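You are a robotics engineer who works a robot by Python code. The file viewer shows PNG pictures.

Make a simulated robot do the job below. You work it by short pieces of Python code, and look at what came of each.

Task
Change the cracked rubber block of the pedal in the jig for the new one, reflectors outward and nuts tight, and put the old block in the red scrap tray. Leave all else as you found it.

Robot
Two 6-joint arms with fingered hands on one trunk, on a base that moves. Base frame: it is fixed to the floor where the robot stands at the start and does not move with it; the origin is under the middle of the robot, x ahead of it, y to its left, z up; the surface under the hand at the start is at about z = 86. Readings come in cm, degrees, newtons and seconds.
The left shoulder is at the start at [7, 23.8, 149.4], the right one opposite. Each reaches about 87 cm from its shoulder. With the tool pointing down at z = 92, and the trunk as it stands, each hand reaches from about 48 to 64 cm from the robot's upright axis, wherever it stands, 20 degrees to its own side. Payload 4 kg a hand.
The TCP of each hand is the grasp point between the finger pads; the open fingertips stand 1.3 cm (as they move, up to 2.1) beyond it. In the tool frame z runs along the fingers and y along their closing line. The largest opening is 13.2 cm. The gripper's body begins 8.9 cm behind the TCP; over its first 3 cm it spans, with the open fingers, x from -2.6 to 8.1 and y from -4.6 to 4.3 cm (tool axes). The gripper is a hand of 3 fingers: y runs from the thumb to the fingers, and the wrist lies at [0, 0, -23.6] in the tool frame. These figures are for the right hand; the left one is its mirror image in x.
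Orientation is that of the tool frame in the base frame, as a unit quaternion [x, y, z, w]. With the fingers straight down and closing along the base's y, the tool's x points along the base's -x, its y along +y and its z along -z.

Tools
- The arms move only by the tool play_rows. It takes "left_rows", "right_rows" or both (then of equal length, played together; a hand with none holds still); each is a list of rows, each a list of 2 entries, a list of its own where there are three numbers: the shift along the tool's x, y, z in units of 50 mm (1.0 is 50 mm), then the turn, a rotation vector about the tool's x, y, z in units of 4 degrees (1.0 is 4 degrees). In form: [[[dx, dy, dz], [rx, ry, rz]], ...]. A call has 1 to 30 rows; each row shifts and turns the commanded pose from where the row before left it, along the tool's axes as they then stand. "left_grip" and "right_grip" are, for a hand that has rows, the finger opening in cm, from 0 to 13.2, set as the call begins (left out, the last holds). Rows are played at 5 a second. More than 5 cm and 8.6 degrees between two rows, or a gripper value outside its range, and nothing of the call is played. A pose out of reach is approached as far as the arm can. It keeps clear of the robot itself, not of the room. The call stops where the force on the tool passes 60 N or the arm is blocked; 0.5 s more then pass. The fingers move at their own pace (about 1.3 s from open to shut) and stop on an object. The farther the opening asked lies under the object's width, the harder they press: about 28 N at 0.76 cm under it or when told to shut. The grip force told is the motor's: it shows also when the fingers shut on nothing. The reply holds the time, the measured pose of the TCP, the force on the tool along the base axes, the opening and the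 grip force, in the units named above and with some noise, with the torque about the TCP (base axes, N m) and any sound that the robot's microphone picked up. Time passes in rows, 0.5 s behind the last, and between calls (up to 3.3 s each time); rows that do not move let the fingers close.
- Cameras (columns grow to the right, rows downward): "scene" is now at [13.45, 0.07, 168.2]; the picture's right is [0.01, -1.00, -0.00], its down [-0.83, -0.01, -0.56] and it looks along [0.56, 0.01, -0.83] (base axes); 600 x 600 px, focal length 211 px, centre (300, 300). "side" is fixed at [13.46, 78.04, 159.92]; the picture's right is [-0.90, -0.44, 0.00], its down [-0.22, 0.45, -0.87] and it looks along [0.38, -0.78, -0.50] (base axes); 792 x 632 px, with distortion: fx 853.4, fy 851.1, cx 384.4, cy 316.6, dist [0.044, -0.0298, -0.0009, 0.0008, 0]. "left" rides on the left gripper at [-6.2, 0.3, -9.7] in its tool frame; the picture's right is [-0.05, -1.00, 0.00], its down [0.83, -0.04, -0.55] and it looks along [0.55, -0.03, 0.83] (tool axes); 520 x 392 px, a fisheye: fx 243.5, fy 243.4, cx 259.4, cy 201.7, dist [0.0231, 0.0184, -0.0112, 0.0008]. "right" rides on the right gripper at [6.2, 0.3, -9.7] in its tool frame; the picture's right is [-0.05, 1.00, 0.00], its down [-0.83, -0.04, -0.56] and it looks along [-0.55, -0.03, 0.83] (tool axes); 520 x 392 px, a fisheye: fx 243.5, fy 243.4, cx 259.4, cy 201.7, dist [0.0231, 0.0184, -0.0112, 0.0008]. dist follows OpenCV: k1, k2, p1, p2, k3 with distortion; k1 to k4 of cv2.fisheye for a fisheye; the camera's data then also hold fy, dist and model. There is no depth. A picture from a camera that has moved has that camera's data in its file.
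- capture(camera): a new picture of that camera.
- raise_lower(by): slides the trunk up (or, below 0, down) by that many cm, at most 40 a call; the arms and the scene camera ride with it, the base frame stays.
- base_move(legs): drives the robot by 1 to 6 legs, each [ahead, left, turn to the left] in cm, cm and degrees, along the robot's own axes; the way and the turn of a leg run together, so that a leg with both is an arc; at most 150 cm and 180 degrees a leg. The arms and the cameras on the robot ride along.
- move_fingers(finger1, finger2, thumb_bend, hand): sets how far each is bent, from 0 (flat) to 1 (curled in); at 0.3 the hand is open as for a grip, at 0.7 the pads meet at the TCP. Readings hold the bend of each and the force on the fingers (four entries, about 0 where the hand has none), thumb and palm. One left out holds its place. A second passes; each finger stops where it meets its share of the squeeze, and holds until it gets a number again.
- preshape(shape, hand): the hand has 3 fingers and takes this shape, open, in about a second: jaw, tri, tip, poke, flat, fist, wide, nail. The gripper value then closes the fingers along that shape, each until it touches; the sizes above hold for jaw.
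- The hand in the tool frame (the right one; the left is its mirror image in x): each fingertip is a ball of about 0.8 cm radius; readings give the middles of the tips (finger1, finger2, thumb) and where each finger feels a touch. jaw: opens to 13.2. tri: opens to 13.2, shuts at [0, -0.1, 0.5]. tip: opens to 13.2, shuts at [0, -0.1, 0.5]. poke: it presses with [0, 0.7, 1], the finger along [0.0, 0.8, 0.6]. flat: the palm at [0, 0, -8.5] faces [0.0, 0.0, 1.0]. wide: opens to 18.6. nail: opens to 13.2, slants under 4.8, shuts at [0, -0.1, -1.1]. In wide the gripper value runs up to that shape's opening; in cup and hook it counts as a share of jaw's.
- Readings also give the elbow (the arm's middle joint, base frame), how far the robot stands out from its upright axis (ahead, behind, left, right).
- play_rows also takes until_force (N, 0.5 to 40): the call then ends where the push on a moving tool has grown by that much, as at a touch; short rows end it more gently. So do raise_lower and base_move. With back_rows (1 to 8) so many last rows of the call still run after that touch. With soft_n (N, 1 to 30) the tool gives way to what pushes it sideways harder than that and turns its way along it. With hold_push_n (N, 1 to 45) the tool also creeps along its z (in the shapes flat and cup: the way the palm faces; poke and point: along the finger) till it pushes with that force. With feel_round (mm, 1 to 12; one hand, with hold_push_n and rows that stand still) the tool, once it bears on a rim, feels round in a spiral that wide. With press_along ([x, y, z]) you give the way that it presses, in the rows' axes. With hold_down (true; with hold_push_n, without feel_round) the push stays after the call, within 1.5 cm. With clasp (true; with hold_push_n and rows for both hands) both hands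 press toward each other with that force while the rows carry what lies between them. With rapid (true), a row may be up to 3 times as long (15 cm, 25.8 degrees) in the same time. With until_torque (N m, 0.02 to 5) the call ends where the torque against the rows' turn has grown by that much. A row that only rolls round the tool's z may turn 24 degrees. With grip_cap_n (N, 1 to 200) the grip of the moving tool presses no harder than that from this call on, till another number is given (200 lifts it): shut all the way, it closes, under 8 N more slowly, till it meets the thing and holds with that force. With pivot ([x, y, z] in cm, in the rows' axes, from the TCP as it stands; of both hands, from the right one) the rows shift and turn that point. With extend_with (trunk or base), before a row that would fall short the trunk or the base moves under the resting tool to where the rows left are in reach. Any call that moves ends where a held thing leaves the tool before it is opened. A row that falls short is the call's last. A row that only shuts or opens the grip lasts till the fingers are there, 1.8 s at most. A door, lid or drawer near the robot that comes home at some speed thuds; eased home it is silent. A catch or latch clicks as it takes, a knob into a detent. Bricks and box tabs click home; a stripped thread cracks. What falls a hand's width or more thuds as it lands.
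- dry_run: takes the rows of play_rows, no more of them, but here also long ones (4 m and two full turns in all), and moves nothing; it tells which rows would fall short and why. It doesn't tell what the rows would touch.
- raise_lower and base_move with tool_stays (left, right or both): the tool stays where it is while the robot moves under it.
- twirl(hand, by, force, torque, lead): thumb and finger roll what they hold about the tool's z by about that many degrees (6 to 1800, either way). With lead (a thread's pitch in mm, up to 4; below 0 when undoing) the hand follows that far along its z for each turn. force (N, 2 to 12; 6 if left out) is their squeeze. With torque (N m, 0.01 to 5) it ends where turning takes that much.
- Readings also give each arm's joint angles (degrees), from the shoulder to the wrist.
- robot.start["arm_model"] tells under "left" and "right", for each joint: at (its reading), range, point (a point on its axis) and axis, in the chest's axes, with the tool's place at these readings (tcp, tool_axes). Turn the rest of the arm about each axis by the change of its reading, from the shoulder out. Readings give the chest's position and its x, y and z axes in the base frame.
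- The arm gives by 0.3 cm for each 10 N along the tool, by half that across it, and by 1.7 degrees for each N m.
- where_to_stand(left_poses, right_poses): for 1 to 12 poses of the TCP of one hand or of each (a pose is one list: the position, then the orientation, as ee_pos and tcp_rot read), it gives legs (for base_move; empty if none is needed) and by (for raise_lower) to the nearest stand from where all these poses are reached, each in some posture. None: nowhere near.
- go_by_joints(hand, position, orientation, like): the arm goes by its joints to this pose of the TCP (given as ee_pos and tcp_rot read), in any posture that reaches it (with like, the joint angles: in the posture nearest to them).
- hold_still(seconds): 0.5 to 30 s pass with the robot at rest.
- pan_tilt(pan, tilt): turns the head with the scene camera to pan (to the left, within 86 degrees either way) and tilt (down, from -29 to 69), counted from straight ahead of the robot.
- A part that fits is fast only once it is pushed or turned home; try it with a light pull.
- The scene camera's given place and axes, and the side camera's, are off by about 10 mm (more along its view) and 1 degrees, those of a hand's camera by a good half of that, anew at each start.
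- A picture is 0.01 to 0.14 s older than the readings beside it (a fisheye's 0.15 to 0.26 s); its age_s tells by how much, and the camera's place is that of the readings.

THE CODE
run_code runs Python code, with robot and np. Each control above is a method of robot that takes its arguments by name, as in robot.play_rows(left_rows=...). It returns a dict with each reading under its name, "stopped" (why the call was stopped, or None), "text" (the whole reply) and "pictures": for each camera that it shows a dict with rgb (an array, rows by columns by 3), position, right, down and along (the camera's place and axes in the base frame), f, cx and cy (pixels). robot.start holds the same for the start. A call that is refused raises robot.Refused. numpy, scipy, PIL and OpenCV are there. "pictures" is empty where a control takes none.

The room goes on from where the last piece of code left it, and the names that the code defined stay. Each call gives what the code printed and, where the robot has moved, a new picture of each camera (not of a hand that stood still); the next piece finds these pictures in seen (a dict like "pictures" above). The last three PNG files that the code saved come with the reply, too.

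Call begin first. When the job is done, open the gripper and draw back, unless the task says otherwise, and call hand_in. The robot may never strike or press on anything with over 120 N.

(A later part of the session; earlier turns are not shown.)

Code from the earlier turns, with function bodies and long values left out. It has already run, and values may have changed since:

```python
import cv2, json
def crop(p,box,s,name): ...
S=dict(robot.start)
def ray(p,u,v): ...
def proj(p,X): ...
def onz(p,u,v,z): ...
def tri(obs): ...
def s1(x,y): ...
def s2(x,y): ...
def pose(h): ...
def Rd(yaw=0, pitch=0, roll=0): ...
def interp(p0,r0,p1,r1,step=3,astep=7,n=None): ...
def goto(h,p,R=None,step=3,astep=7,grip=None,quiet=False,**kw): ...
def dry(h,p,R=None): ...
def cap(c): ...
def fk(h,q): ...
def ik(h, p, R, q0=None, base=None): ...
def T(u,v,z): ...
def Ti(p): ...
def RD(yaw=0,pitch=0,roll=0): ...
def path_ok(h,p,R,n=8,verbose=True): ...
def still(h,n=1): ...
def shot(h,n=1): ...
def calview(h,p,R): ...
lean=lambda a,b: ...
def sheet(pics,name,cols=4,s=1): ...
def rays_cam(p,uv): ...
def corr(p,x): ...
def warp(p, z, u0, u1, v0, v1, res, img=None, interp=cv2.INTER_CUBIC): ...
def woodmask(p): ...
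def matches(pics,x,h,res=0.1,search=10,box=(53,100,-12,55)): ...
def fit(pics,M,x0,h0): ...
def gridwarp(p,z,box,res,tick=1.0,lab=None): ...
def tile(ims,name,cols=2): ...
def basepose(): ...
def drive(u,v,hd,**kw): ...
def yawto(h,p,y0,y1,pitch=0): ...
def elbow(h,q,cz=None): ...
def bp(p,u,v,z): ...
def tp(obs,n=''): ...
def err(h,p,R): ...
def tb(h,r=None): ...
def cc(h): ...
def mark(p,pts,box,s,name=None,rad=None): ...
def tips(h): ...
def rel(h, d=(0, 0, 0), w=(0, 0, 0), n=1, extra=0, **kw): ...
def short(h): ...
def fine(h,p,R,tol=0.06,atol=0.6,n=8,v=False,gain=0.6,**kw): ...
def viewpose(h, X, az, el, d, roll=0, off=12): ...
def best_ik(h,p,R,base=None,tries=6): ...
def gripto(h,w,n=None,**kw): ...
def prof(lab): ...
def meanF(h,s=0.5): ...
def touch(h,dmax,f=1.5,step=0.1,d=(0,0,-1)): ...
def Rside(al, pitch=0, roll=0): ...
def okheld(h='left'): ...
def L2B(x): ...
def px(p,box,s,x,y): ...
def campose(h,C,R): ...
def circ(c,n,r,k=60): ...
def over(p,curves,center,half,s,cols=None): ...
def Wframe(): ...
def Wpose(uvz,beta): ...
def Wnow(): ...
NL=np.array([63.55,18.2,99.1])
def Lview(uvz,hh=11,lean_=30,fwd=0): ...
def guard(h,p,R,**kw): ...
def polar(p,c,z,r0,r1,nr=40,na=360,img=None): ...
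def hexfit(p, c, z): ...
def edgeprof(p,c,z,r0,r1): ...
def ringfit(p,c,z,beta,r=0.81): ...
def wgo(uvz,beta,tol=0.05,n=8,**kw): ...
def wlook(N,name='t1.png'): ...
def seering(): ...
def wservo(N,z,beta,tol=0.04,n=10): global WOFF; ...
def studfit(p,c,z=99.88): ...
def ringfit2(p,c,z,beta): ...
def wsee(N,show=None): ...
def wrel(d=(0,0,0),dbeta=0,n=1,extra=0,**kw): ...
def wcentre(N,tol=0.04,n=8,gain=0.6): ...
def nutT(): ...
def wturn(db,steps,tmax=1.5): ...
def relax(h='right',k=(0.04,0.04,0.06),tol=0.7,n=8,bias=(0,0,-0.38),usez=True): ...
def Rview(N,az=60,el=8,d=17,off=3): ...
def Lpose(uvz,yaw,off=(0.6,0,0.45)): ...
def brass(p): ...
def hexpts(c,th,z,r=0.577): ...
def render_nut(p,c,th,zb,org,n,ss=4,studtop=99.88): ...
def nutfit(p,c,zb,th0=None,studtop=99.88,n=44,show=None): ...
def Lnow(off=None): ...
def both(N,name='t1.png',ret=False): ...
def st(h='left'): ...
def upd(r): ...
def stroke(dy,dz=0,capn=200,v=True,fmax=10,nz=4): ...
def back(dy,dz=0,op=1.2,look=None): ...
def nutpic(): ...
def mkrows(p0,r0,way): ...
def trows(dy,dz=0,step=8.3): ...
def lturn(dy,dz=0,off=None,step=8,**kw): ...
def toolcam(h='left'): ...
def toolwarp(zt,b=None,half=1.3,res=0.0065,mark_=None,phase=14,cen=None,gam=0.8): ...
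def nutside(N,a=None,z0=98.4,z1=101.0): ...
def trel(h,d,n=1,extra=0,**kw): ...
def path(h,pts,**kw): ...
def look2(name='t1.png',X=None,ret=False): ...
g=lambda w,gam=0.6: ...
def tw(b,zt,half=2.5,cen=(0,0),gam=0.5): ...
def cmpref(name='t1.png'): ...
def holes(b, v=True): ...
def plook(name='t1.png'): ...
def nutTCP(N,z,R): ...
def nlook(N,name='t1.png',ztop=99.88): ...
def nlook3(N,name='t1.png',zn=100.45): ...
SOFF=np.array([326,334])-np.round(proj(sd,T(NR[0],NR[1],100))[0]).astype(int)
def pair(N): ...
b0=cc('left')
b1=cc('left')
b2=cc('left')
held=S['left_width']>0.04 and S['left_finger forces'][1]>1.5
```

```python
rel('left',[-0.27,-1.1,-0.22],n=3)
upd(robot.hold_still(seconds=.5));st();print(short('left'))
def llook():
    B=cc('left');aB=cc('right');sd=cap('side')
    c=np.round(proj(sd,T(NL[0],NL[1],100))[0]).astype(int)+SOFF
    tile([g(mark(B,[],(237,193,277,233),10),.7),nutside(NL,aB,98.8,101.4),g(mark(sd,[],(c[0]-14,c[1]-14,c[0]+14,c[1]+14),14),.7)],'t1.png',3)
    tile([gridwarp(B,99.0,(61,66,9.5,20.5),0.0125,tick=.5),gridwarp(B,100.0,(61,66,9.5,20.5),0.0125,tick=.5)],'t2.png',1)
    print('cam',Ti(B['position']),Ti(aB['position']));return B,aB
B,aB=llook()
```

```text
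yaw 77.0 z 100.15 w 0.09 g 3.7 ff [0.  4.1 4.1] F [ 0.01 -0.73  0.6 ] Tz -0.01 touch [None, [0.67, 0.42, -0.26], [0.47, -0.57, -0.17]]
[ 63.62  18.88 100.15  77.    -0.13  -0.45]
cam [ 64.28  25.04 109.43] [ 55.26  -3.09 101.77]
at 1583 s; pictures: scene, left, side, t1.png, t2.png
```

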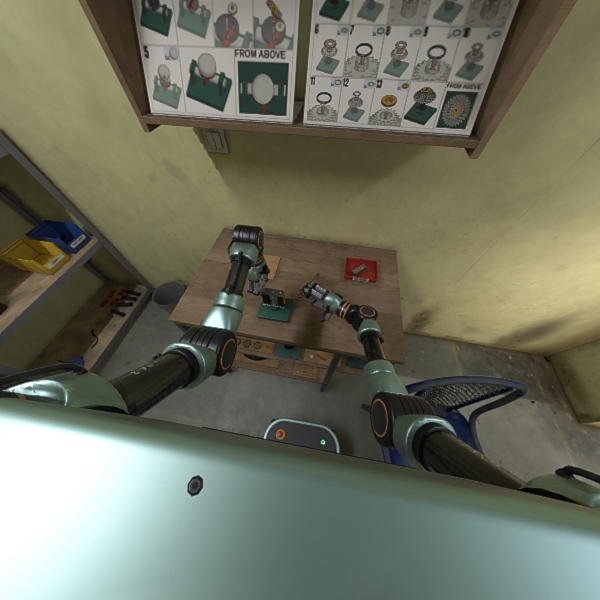

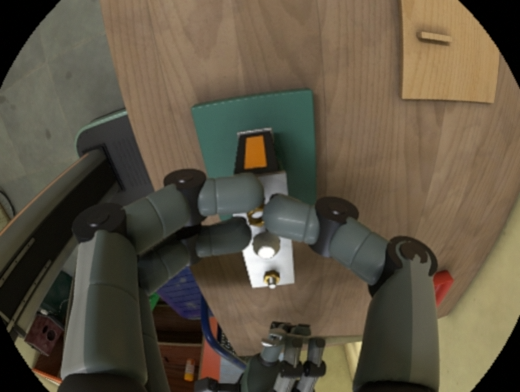

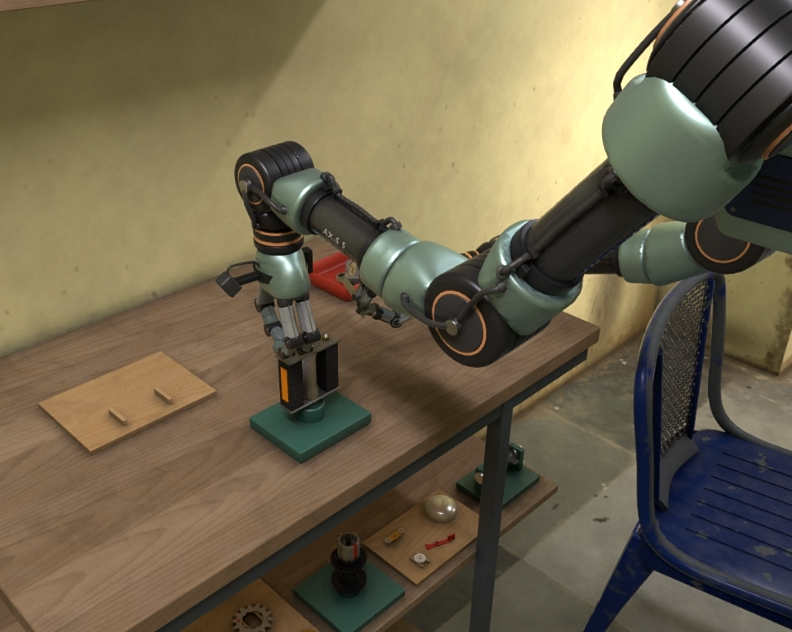

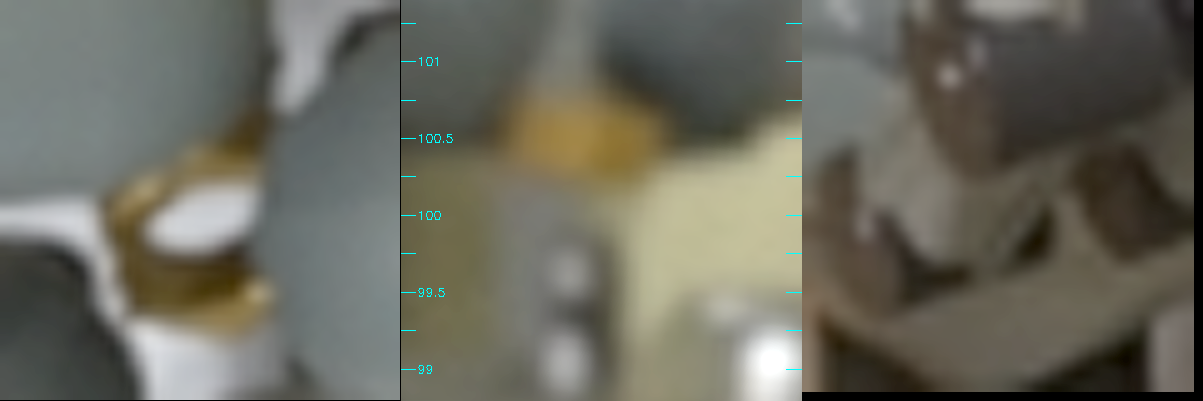

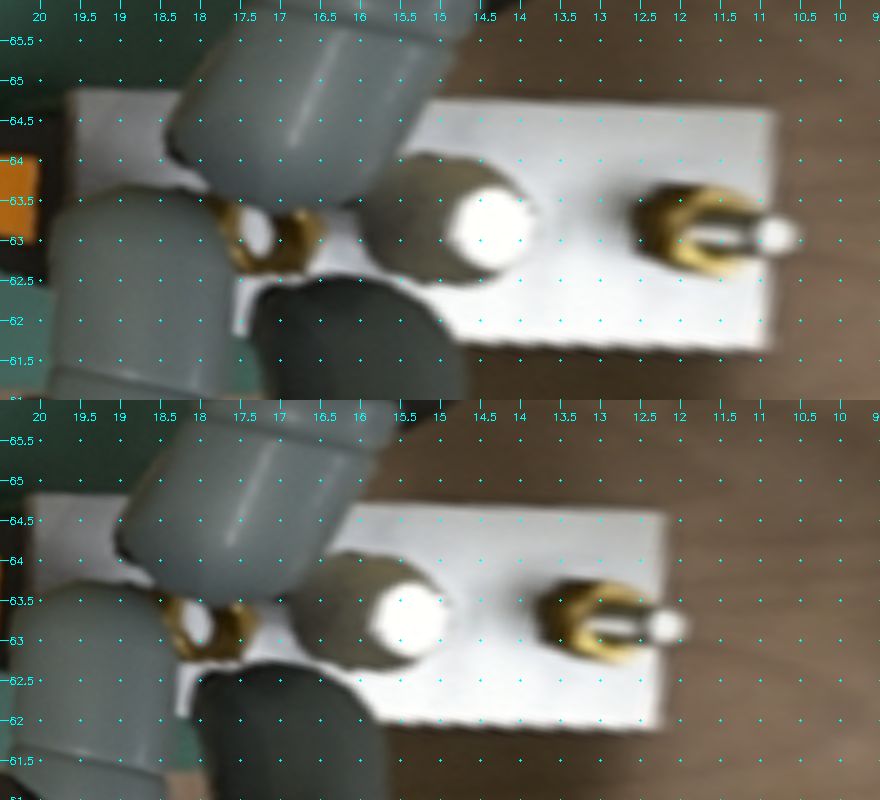

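```python
r=rel('left',[0.02,-0.03,-0.55],n=7,until_force=1.0);print(r['stopped'])
st();print(short('left'))
B,aB=llook()
```

```text
stopped in row 5 (left hand): the force on the tool changed by as much as was asked; the commanded pose now lies on the row's line, as far along as the tool got
   yaw 77.0 z 99.92 w 0.08 g 4.3 ff [0.1 3.6 3.5] F [0.1  0.03 0.8 ] Tz 0.0 touch [None, [0.65, 0.57, -0.29], [0.49, -0.38, -0.34]]
[63.7  18.85 99.92 77.   -0.13 -0.45]
cam [ 64.4   25.16 109.16] [ 55.4   -3.11 101.86]
at 1585 s; pictures: scene, left, side, t1.png, t2.png
```

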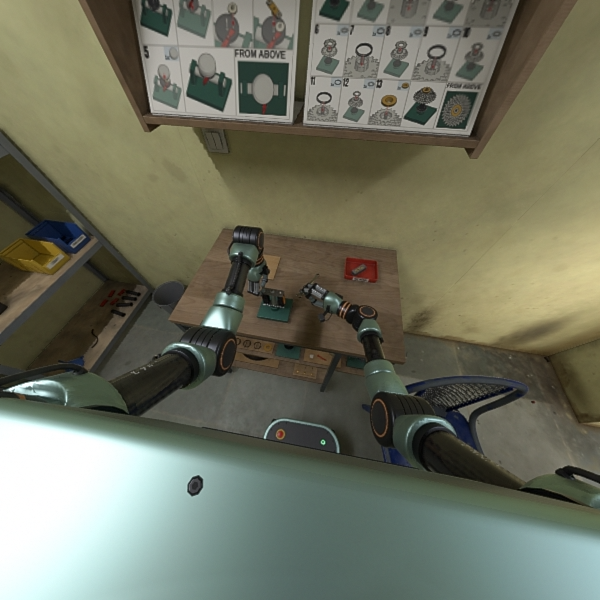

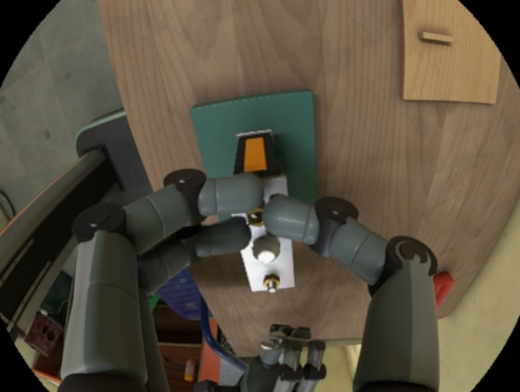

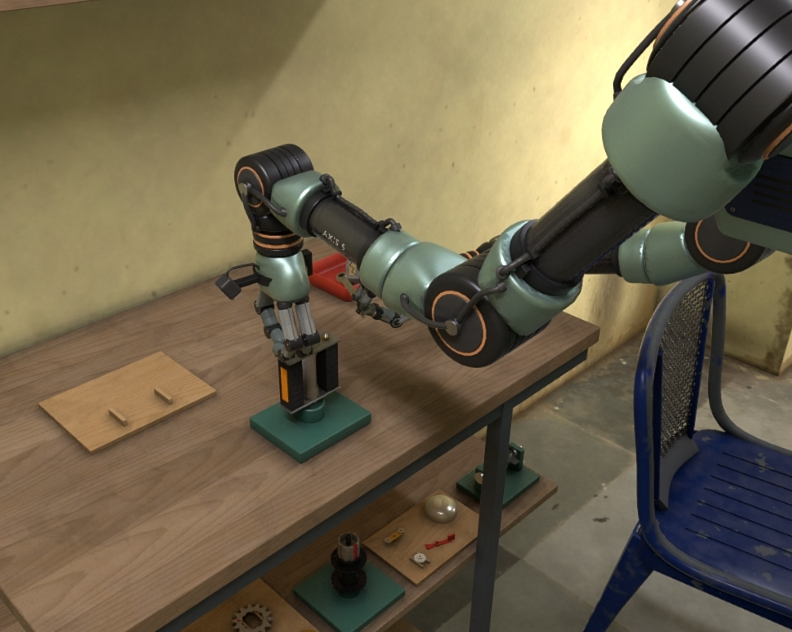

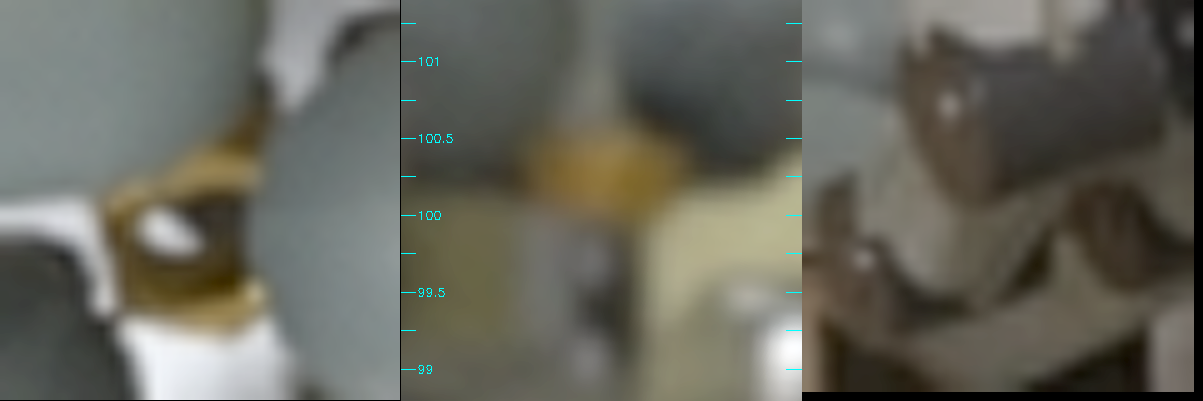

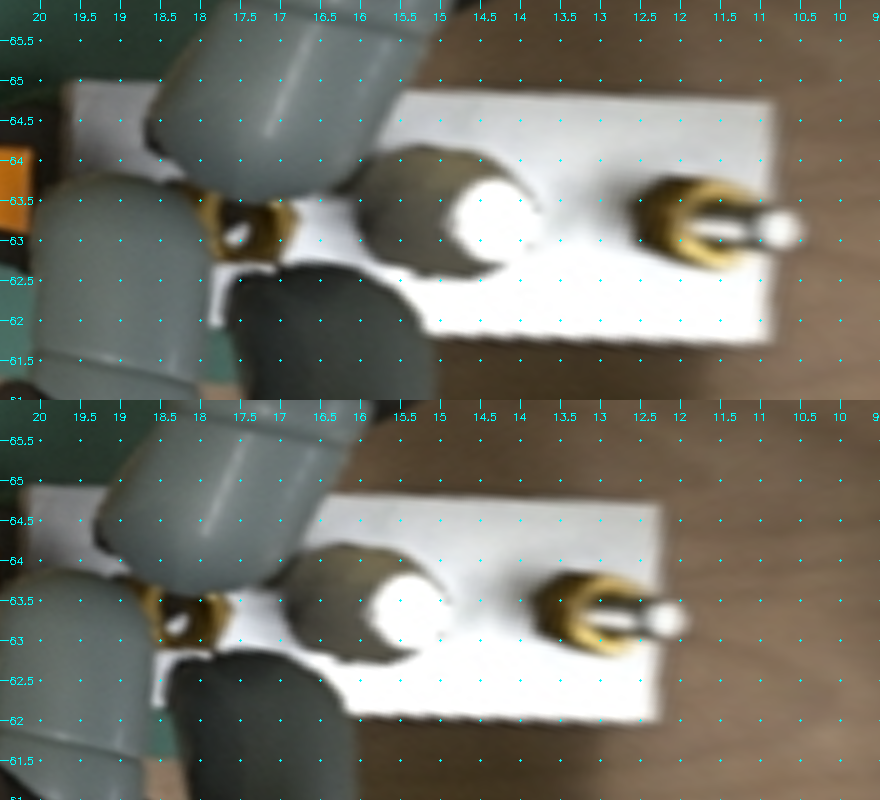

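```python
trel('left',[0,-0.08,0],n=1)
r=rel('left',[0,0,-0.2],n=3,until_force=1.3);print(r['stopped'])
st();print(short('left'))
B,aB=llook()
```

```text
None
   yaw 77.0 z 99.85 w 0.09 g 4.0 ff [0.  3.7 3.5] F [-0.06  0.19  1.7 ] Tz 0.02 touch [None, [0.71, 0.59, -0.25], [0.51, -0.44, -0.27]]
[63.66 18.96 99.85 77.   -0.13 -0.45]
cam [ 64.39  25.11 109.09] [ 55.38  -3.11 101.87]
at 1586 s; pictures: scene, side, t1.png, t2.png
```

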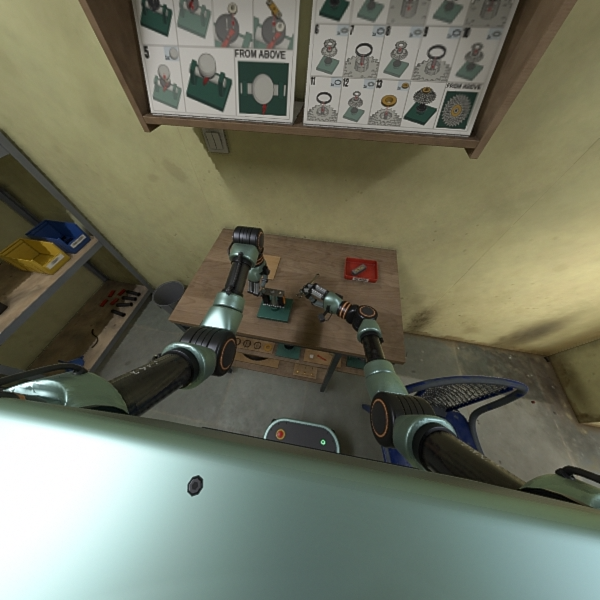

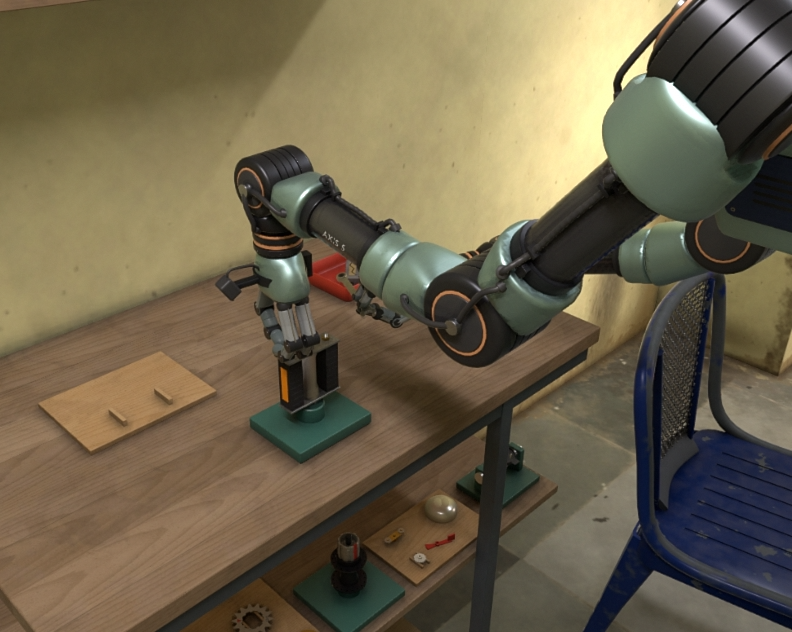

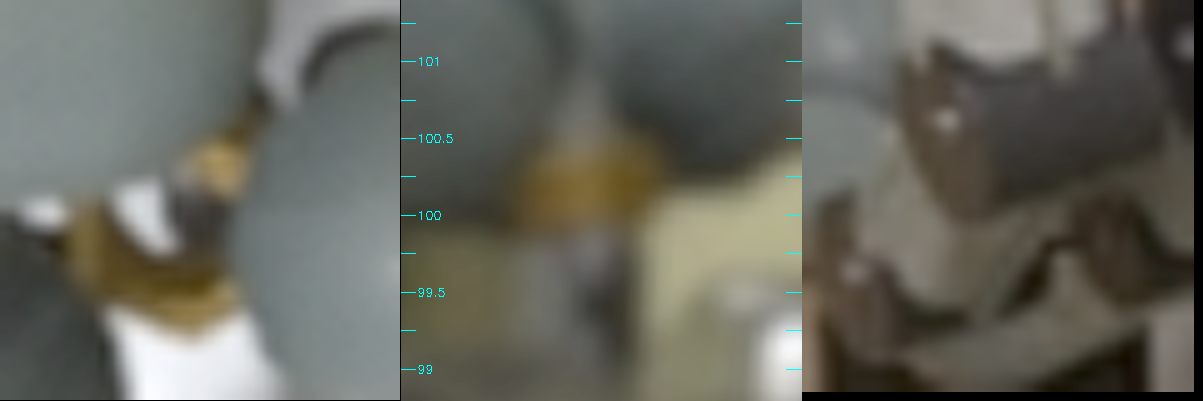

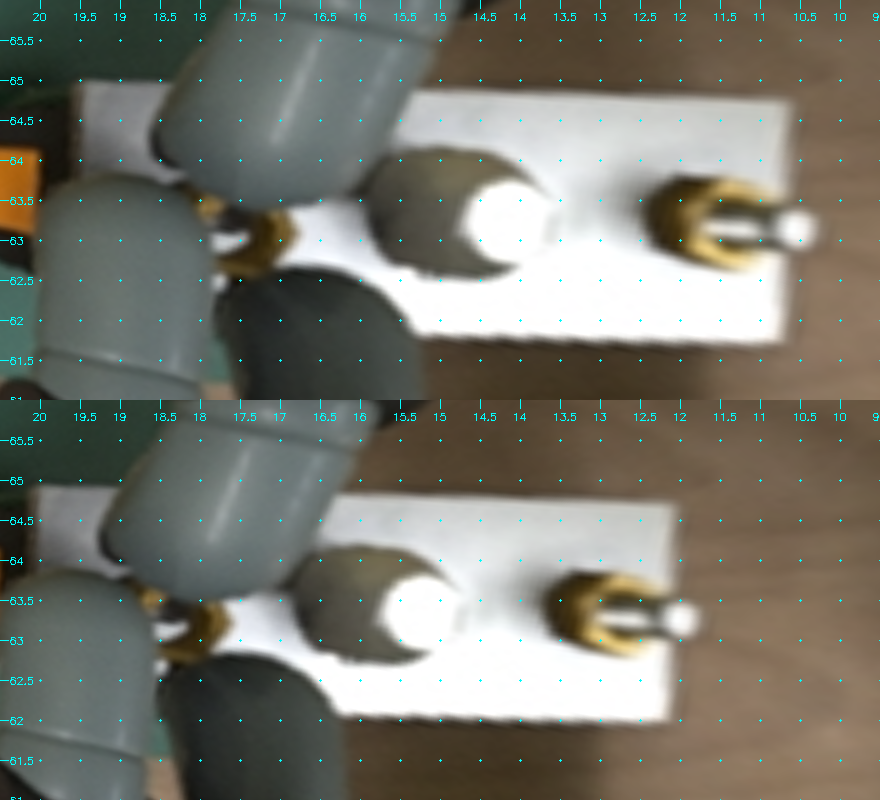

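```python
trel('left',[0.02,-0.19,-0.04],n=2)
st();print(short('left'))
B,aB=llook()
```

```text
yaw 77.2 z 99.89 w 0.09 g 3.9 ff [0.  4.  3.4] F [-1.1  -1.17  0.8 ] Tz -0.02 touch [None, [0.74, 0.58, -0.32], [0.5, -0.4, -0.26]]
[63.8  18.87 99.89 77.16 -0.02 -0.26]
cam [ 64.52  25.02 109.02] [ 55.38  -3.11 101.88]
at 1586 s; pictures: scene, side, t1.png, t2.png
```

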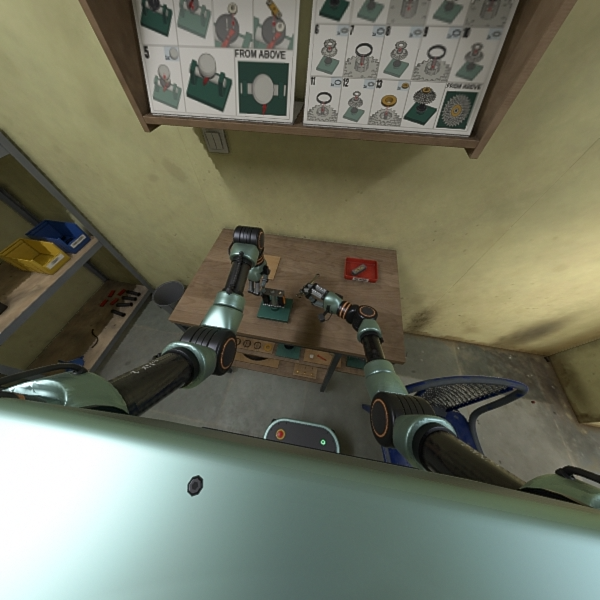

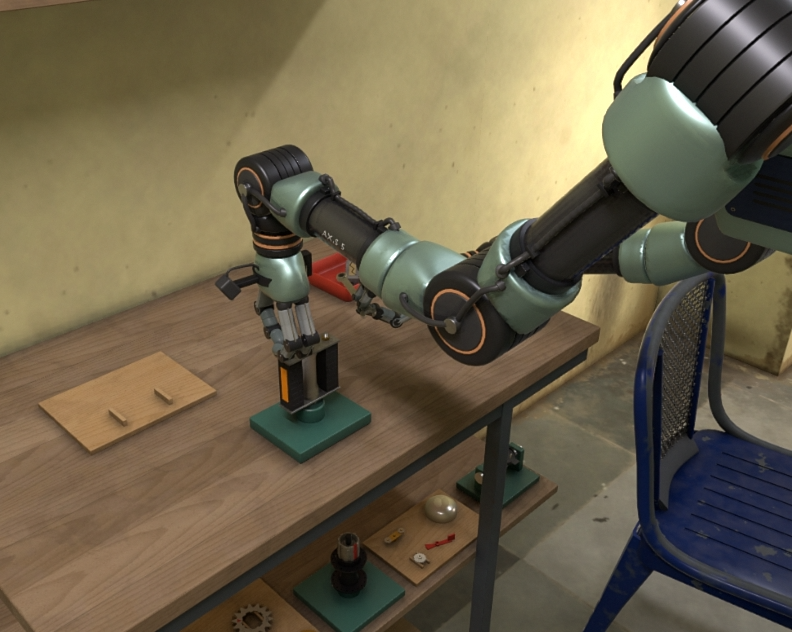

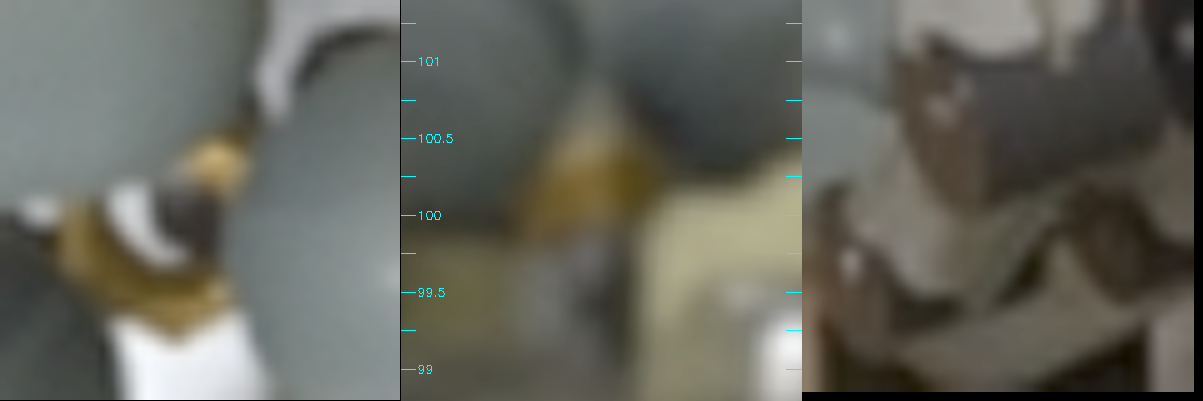

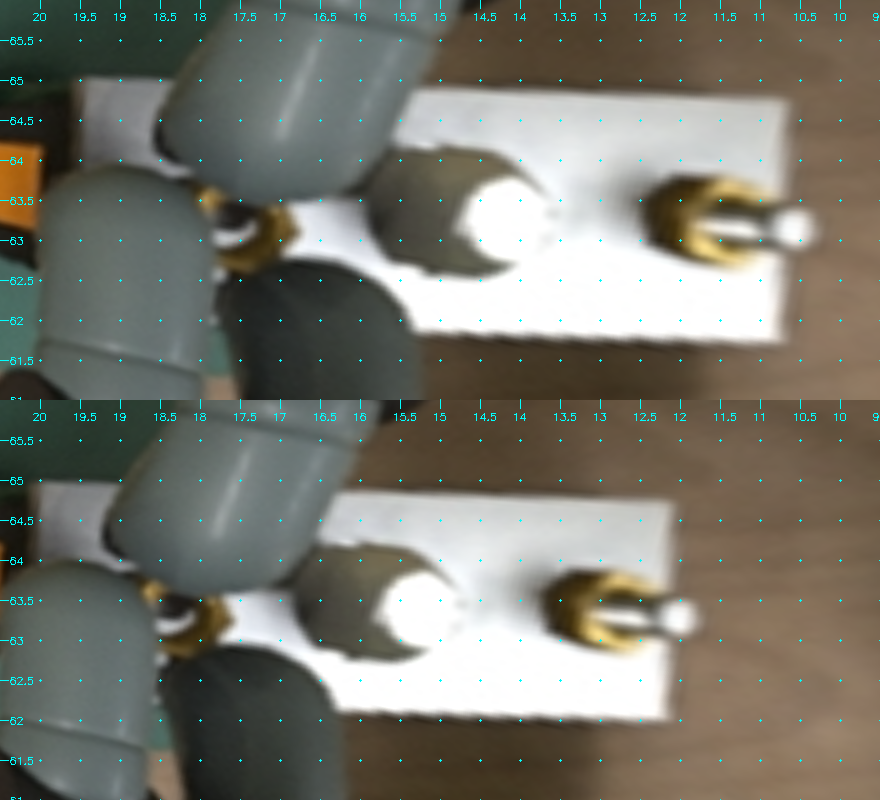

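```python
trel('left',[0,0,-0.16],n=2)
st();print(short('left'))
def llook2(name='t1.png'):
    B=cc('left');aB=cc('right')
    tile([g(mark(B,[],(237,193,277,233),15),.6),cv2.resize(nutside(NL,aB,98.8,101.4),(600,600),interpolation=cv2.INTER_CUBIC)],name,2);return B,aB
B,aB=llook2()
```

```text
yaw 77.0 z 100.01 w 0.0 g 3.9 ff [0.  3.3 3.4] F [ 0.4  -0.29  0.  ] Tz 0.01 touch [None, [0.68, 0.47, -0.21], [0.47, -0.51, -0.2]]
[ 63.85  18.79 100.01  77.    -0.23  -0.4 ]
at 1587 s; pictures: scene, side, t1.png
```

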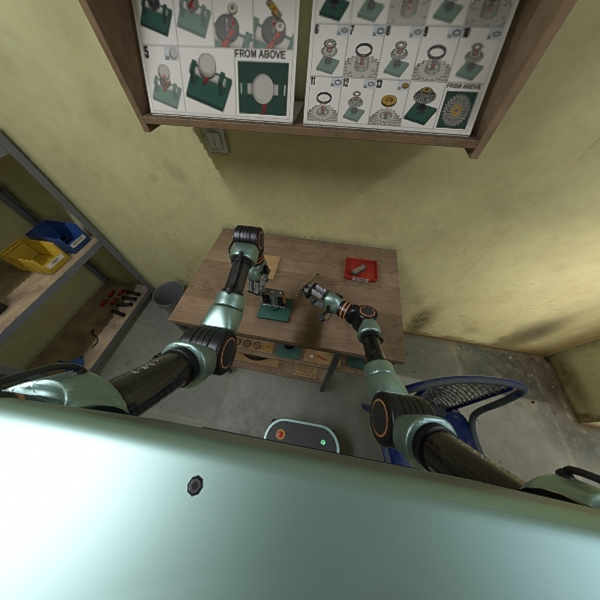

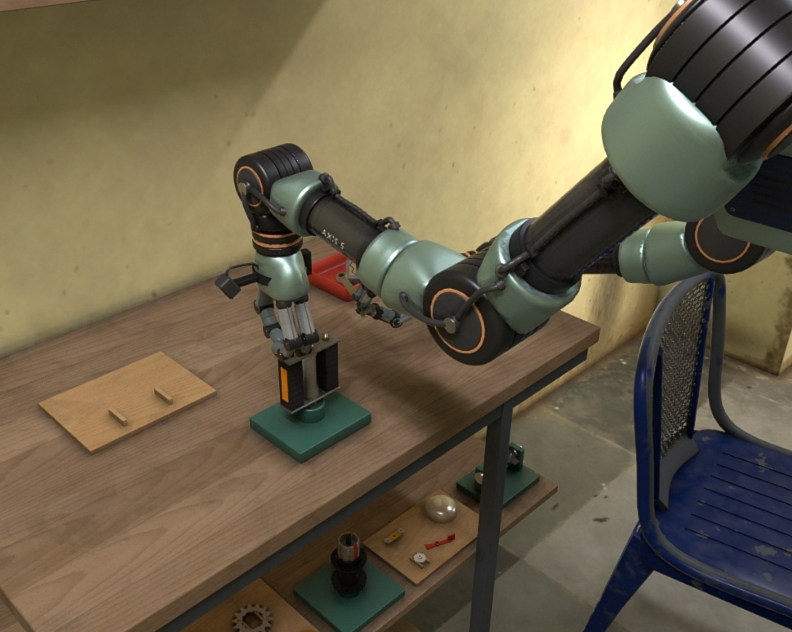

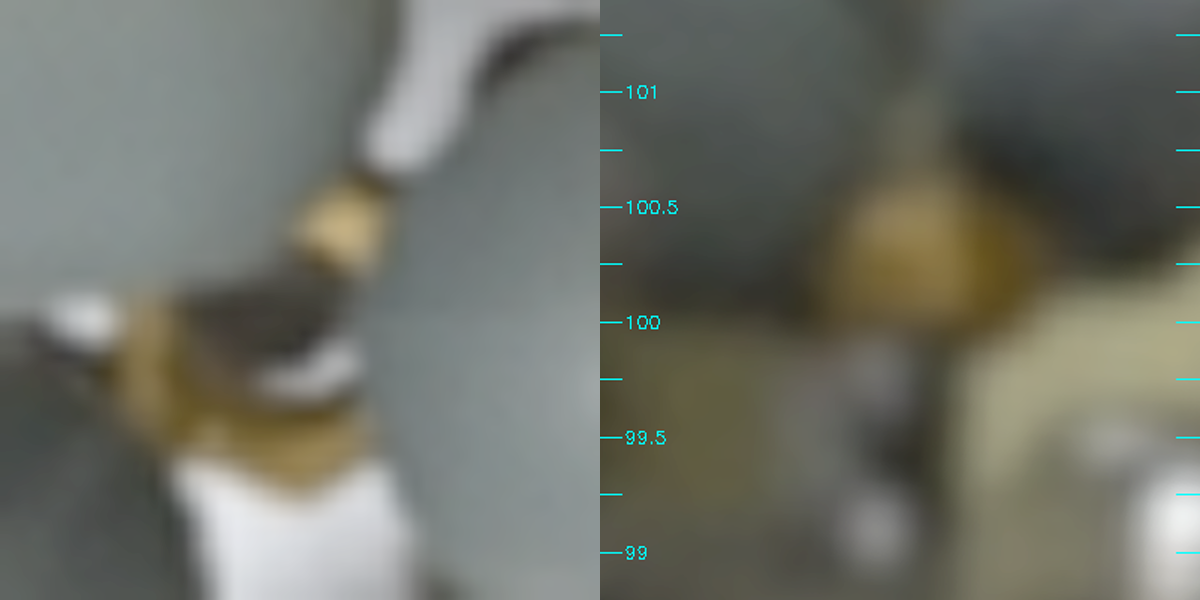

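```python
trel('left',[-0.02,0.05,0.05],n=1)
r=rel('left',[0,0,-0.22],n=3,until_force=1.3);print(r['stopped'])
st();print(short('left'))
B,aB=llook2()
```

```text
None
   yaw 77.0 z 99.71 w 0.0 g 4.0 ff [0.  4.2 3. ] F [-0.92  0.97  0.3 ] Tz 0.0 touch [None, [0.69, 0.48, -0.14], [0.5, -0.46, -0.17]]
[63.85 18.86 99.71 77.   -0.23 -0.4 ]
at 1589 s; pictures: scene, side, t1.png
```

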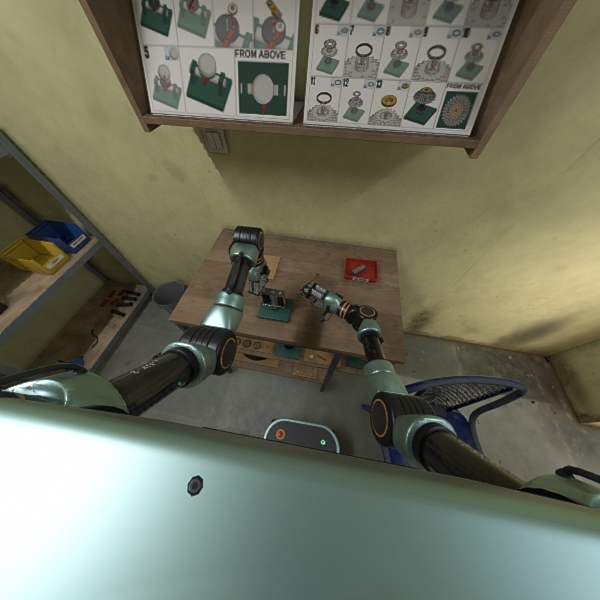

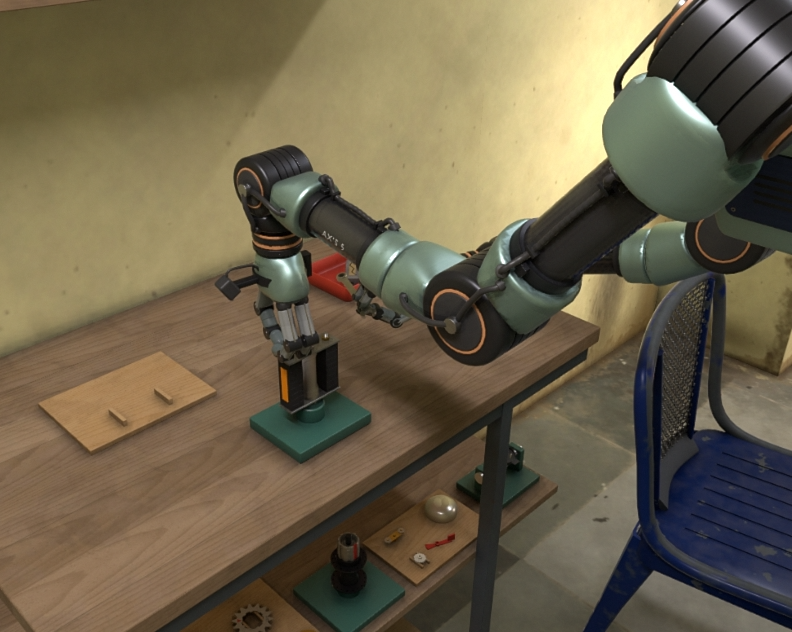

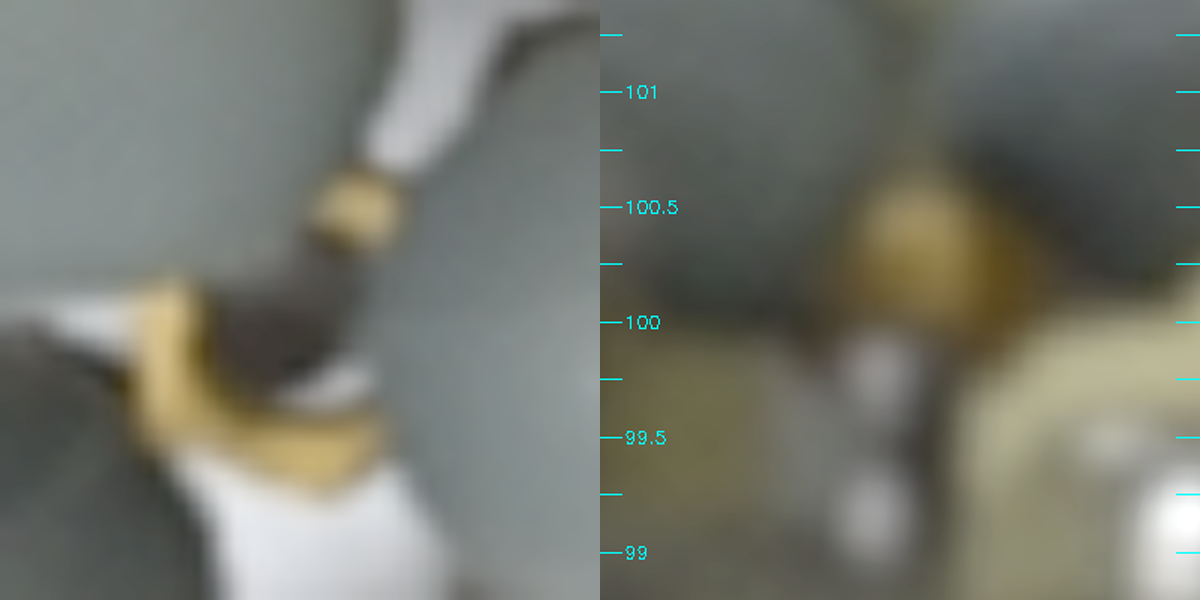

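```python
trel('left',[0.17,0.06,0.0],n=2)
st();print(short('left'))
B,aB=llook2()
```

```text
yaw 77.0 z 99.61 w 0.03 g 4.6 ff [0.  4.2 3.9] F [-0.01  0.73 -0.1 ] Tz 0.03 touch [None, [0.72, 0.52, -0.25], [0.39, -0.51, -0.34]]
[63.78 18.7  99.61 77.   -0.23 -0.4 ]
at 1589 s; pictures: scene, side, t1.png
```

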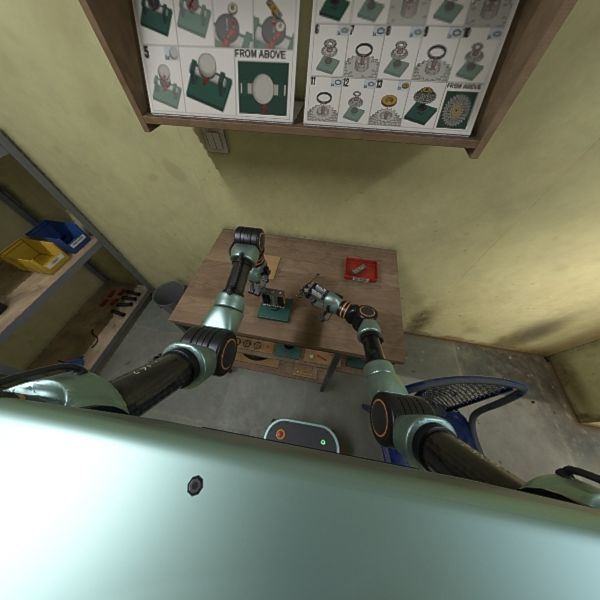

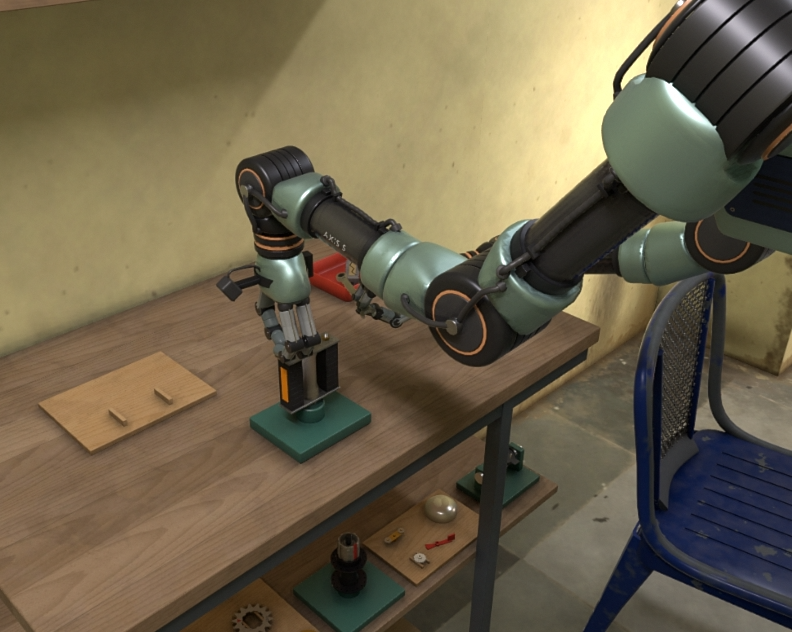

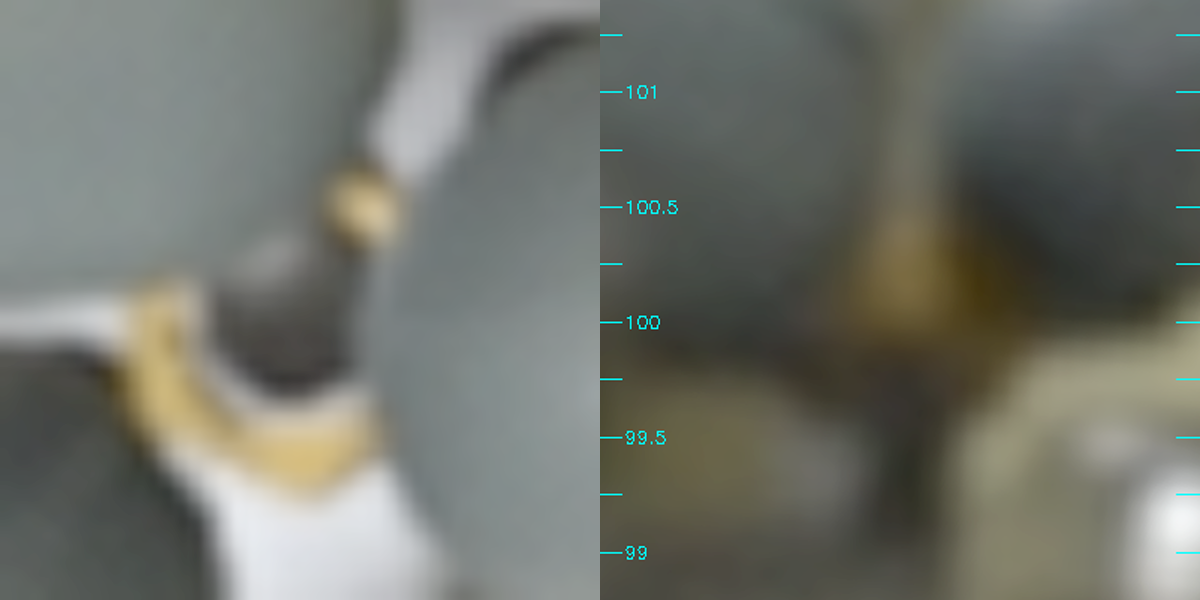

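```python
trel('left',[0.18,0.0,0.0],n=2)
st();print(short('left'))
B,aB=llook2()
```

```text
yaw 77.1 z 99.76 w 0.03 g 4.2 ff [0.  3.6 3.5] F [ 0.07  0.44 -0.5 ] Tz -0.01 touch [None, [0.68, 0.5, -0.24], [0.53, -0.44, -0.16]]
[63.64 18.51 99.76 77.1  -0.17 -0.3 ]
at 1590 s; pictures: scene, side, t1.png
```

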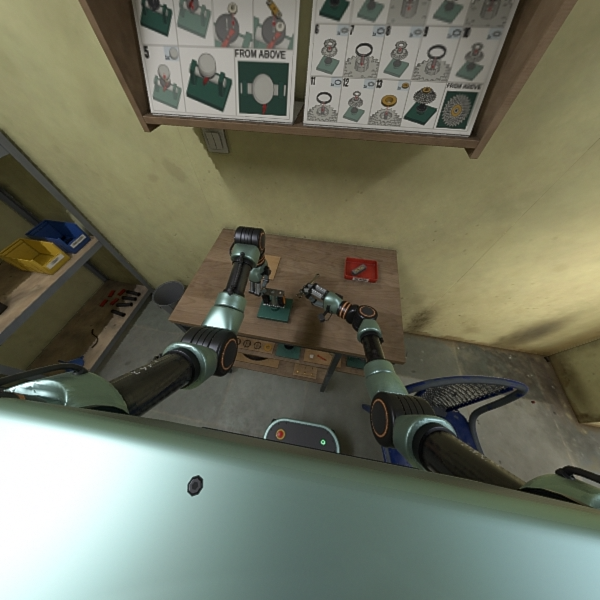

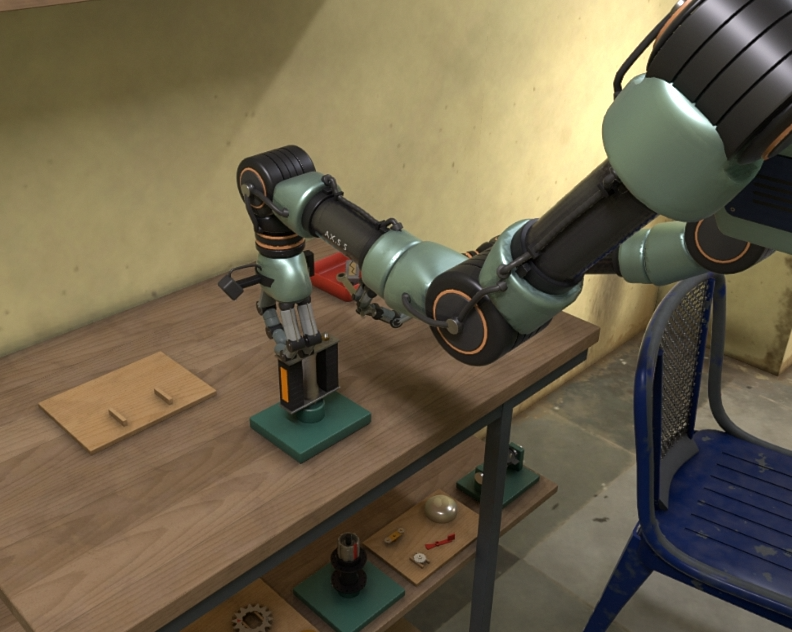

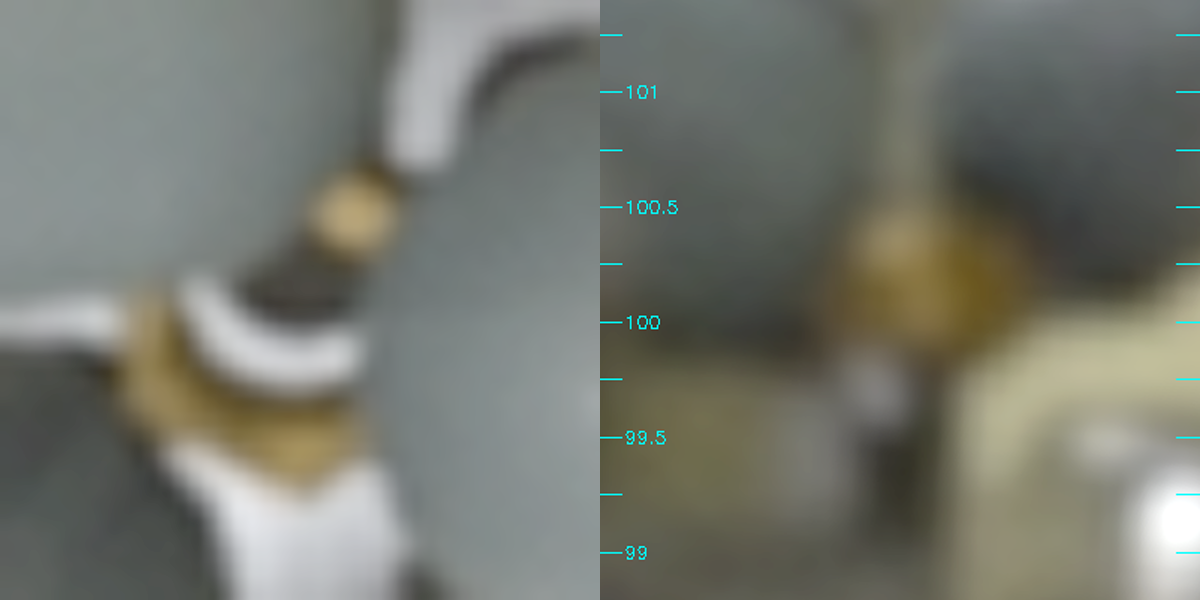

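```python
r=trel('left',[-0.05,-0.01,0.22],n=3)
st();print(short('left'))
B,aB=llook2()
```

```text
yaw 77.1 z 99.47 w 0.03 g 3.8 ff [0.  3.7 2.8] F [-0.51  0.99 -0.3 ] Tz 0.03 touch [None, [0.72, 0.5, -0.29], [0.43, -0.55, -0.44]]
[63.7  18.54 99.47 77.1  -0.17 -0.3 ]
at 1591 s; pictures: scene, side, t1.png
```

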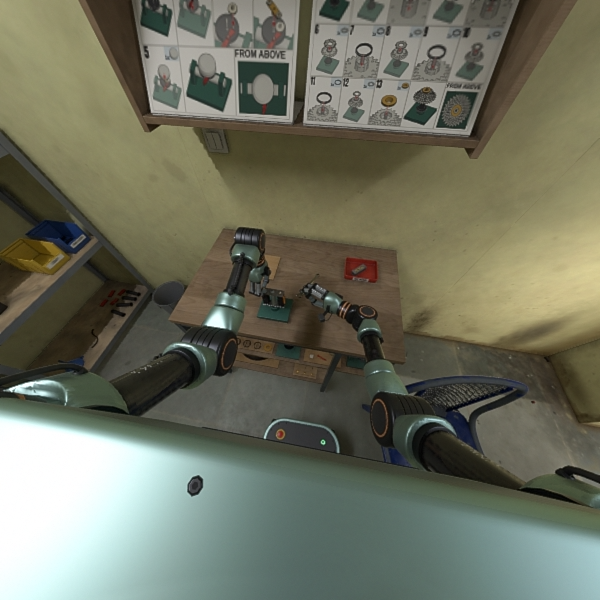

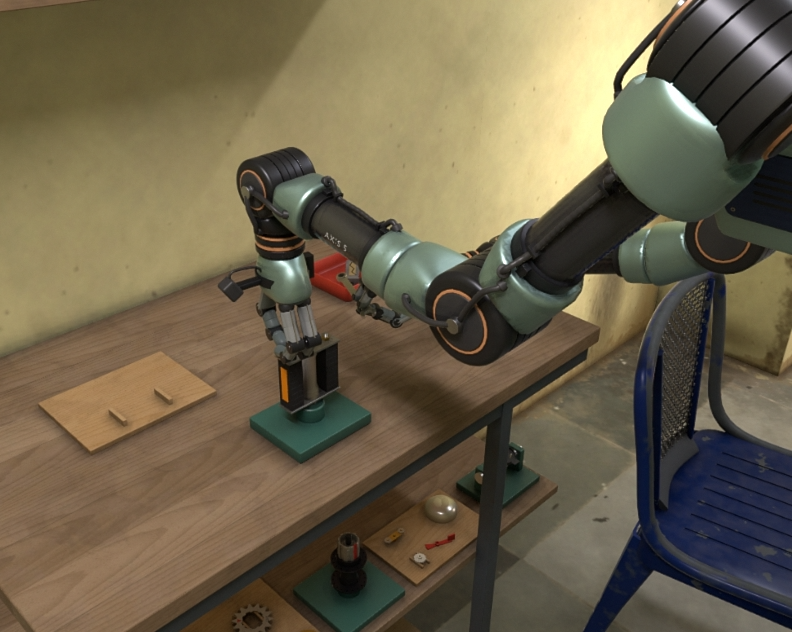

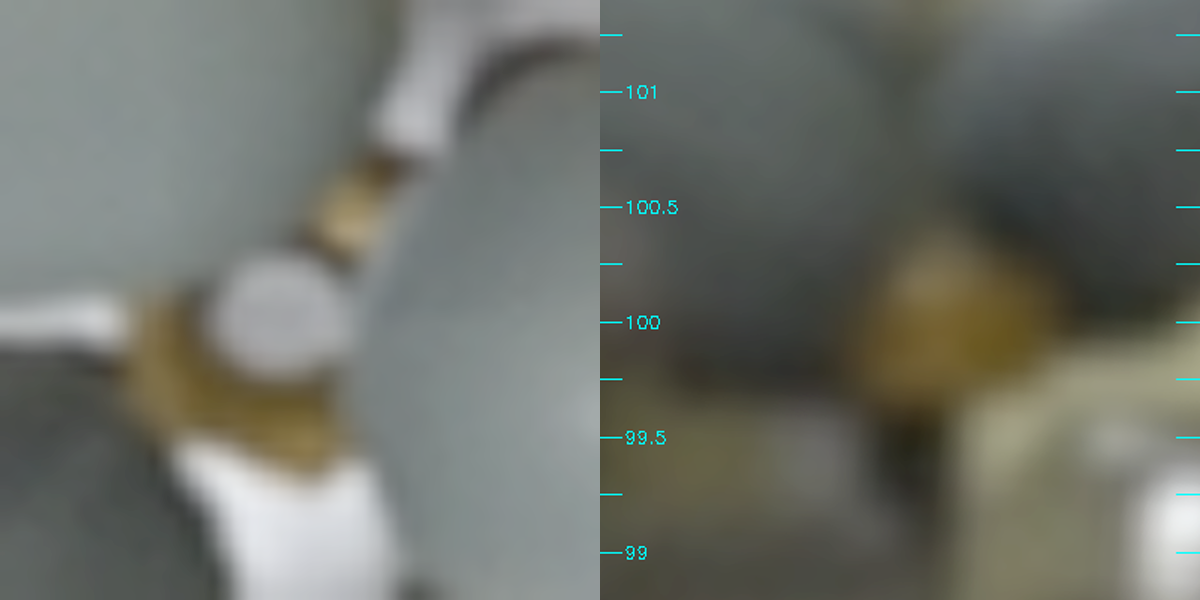

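```python
r=trel('left',[-0.05,0.0,0.12],n=2);st()
gripto('left',0.6,4);gripto('left',1.2,3);st();print(short('left'),Lnow())
B,aB=llook2()
```

```text
yaw 77.2 z 99.42 w 0.03 g 3.9 ff [0.  4.3 3.3] F [-2.39 -1.77  0.9 ] Tz 0.02 touch [None, [0.66, 0.47, -0.22], [0.04, -0.41, -0.3]]
   yaw 77.2 z 99.47 w 1.12 g 0.0 ff [0. 0. 0.] F [0.07 0.12 0.2 ] Tz 0.0 touch None
[63.68 18.55 99.47 77.16 -0.23 -0.4 ] (array([63.54, 17.95, 99.8 ]), array([77.16, -0.23, -0.4 ]))
at 1594 s; pictures: scene, left, side, t1.png
```

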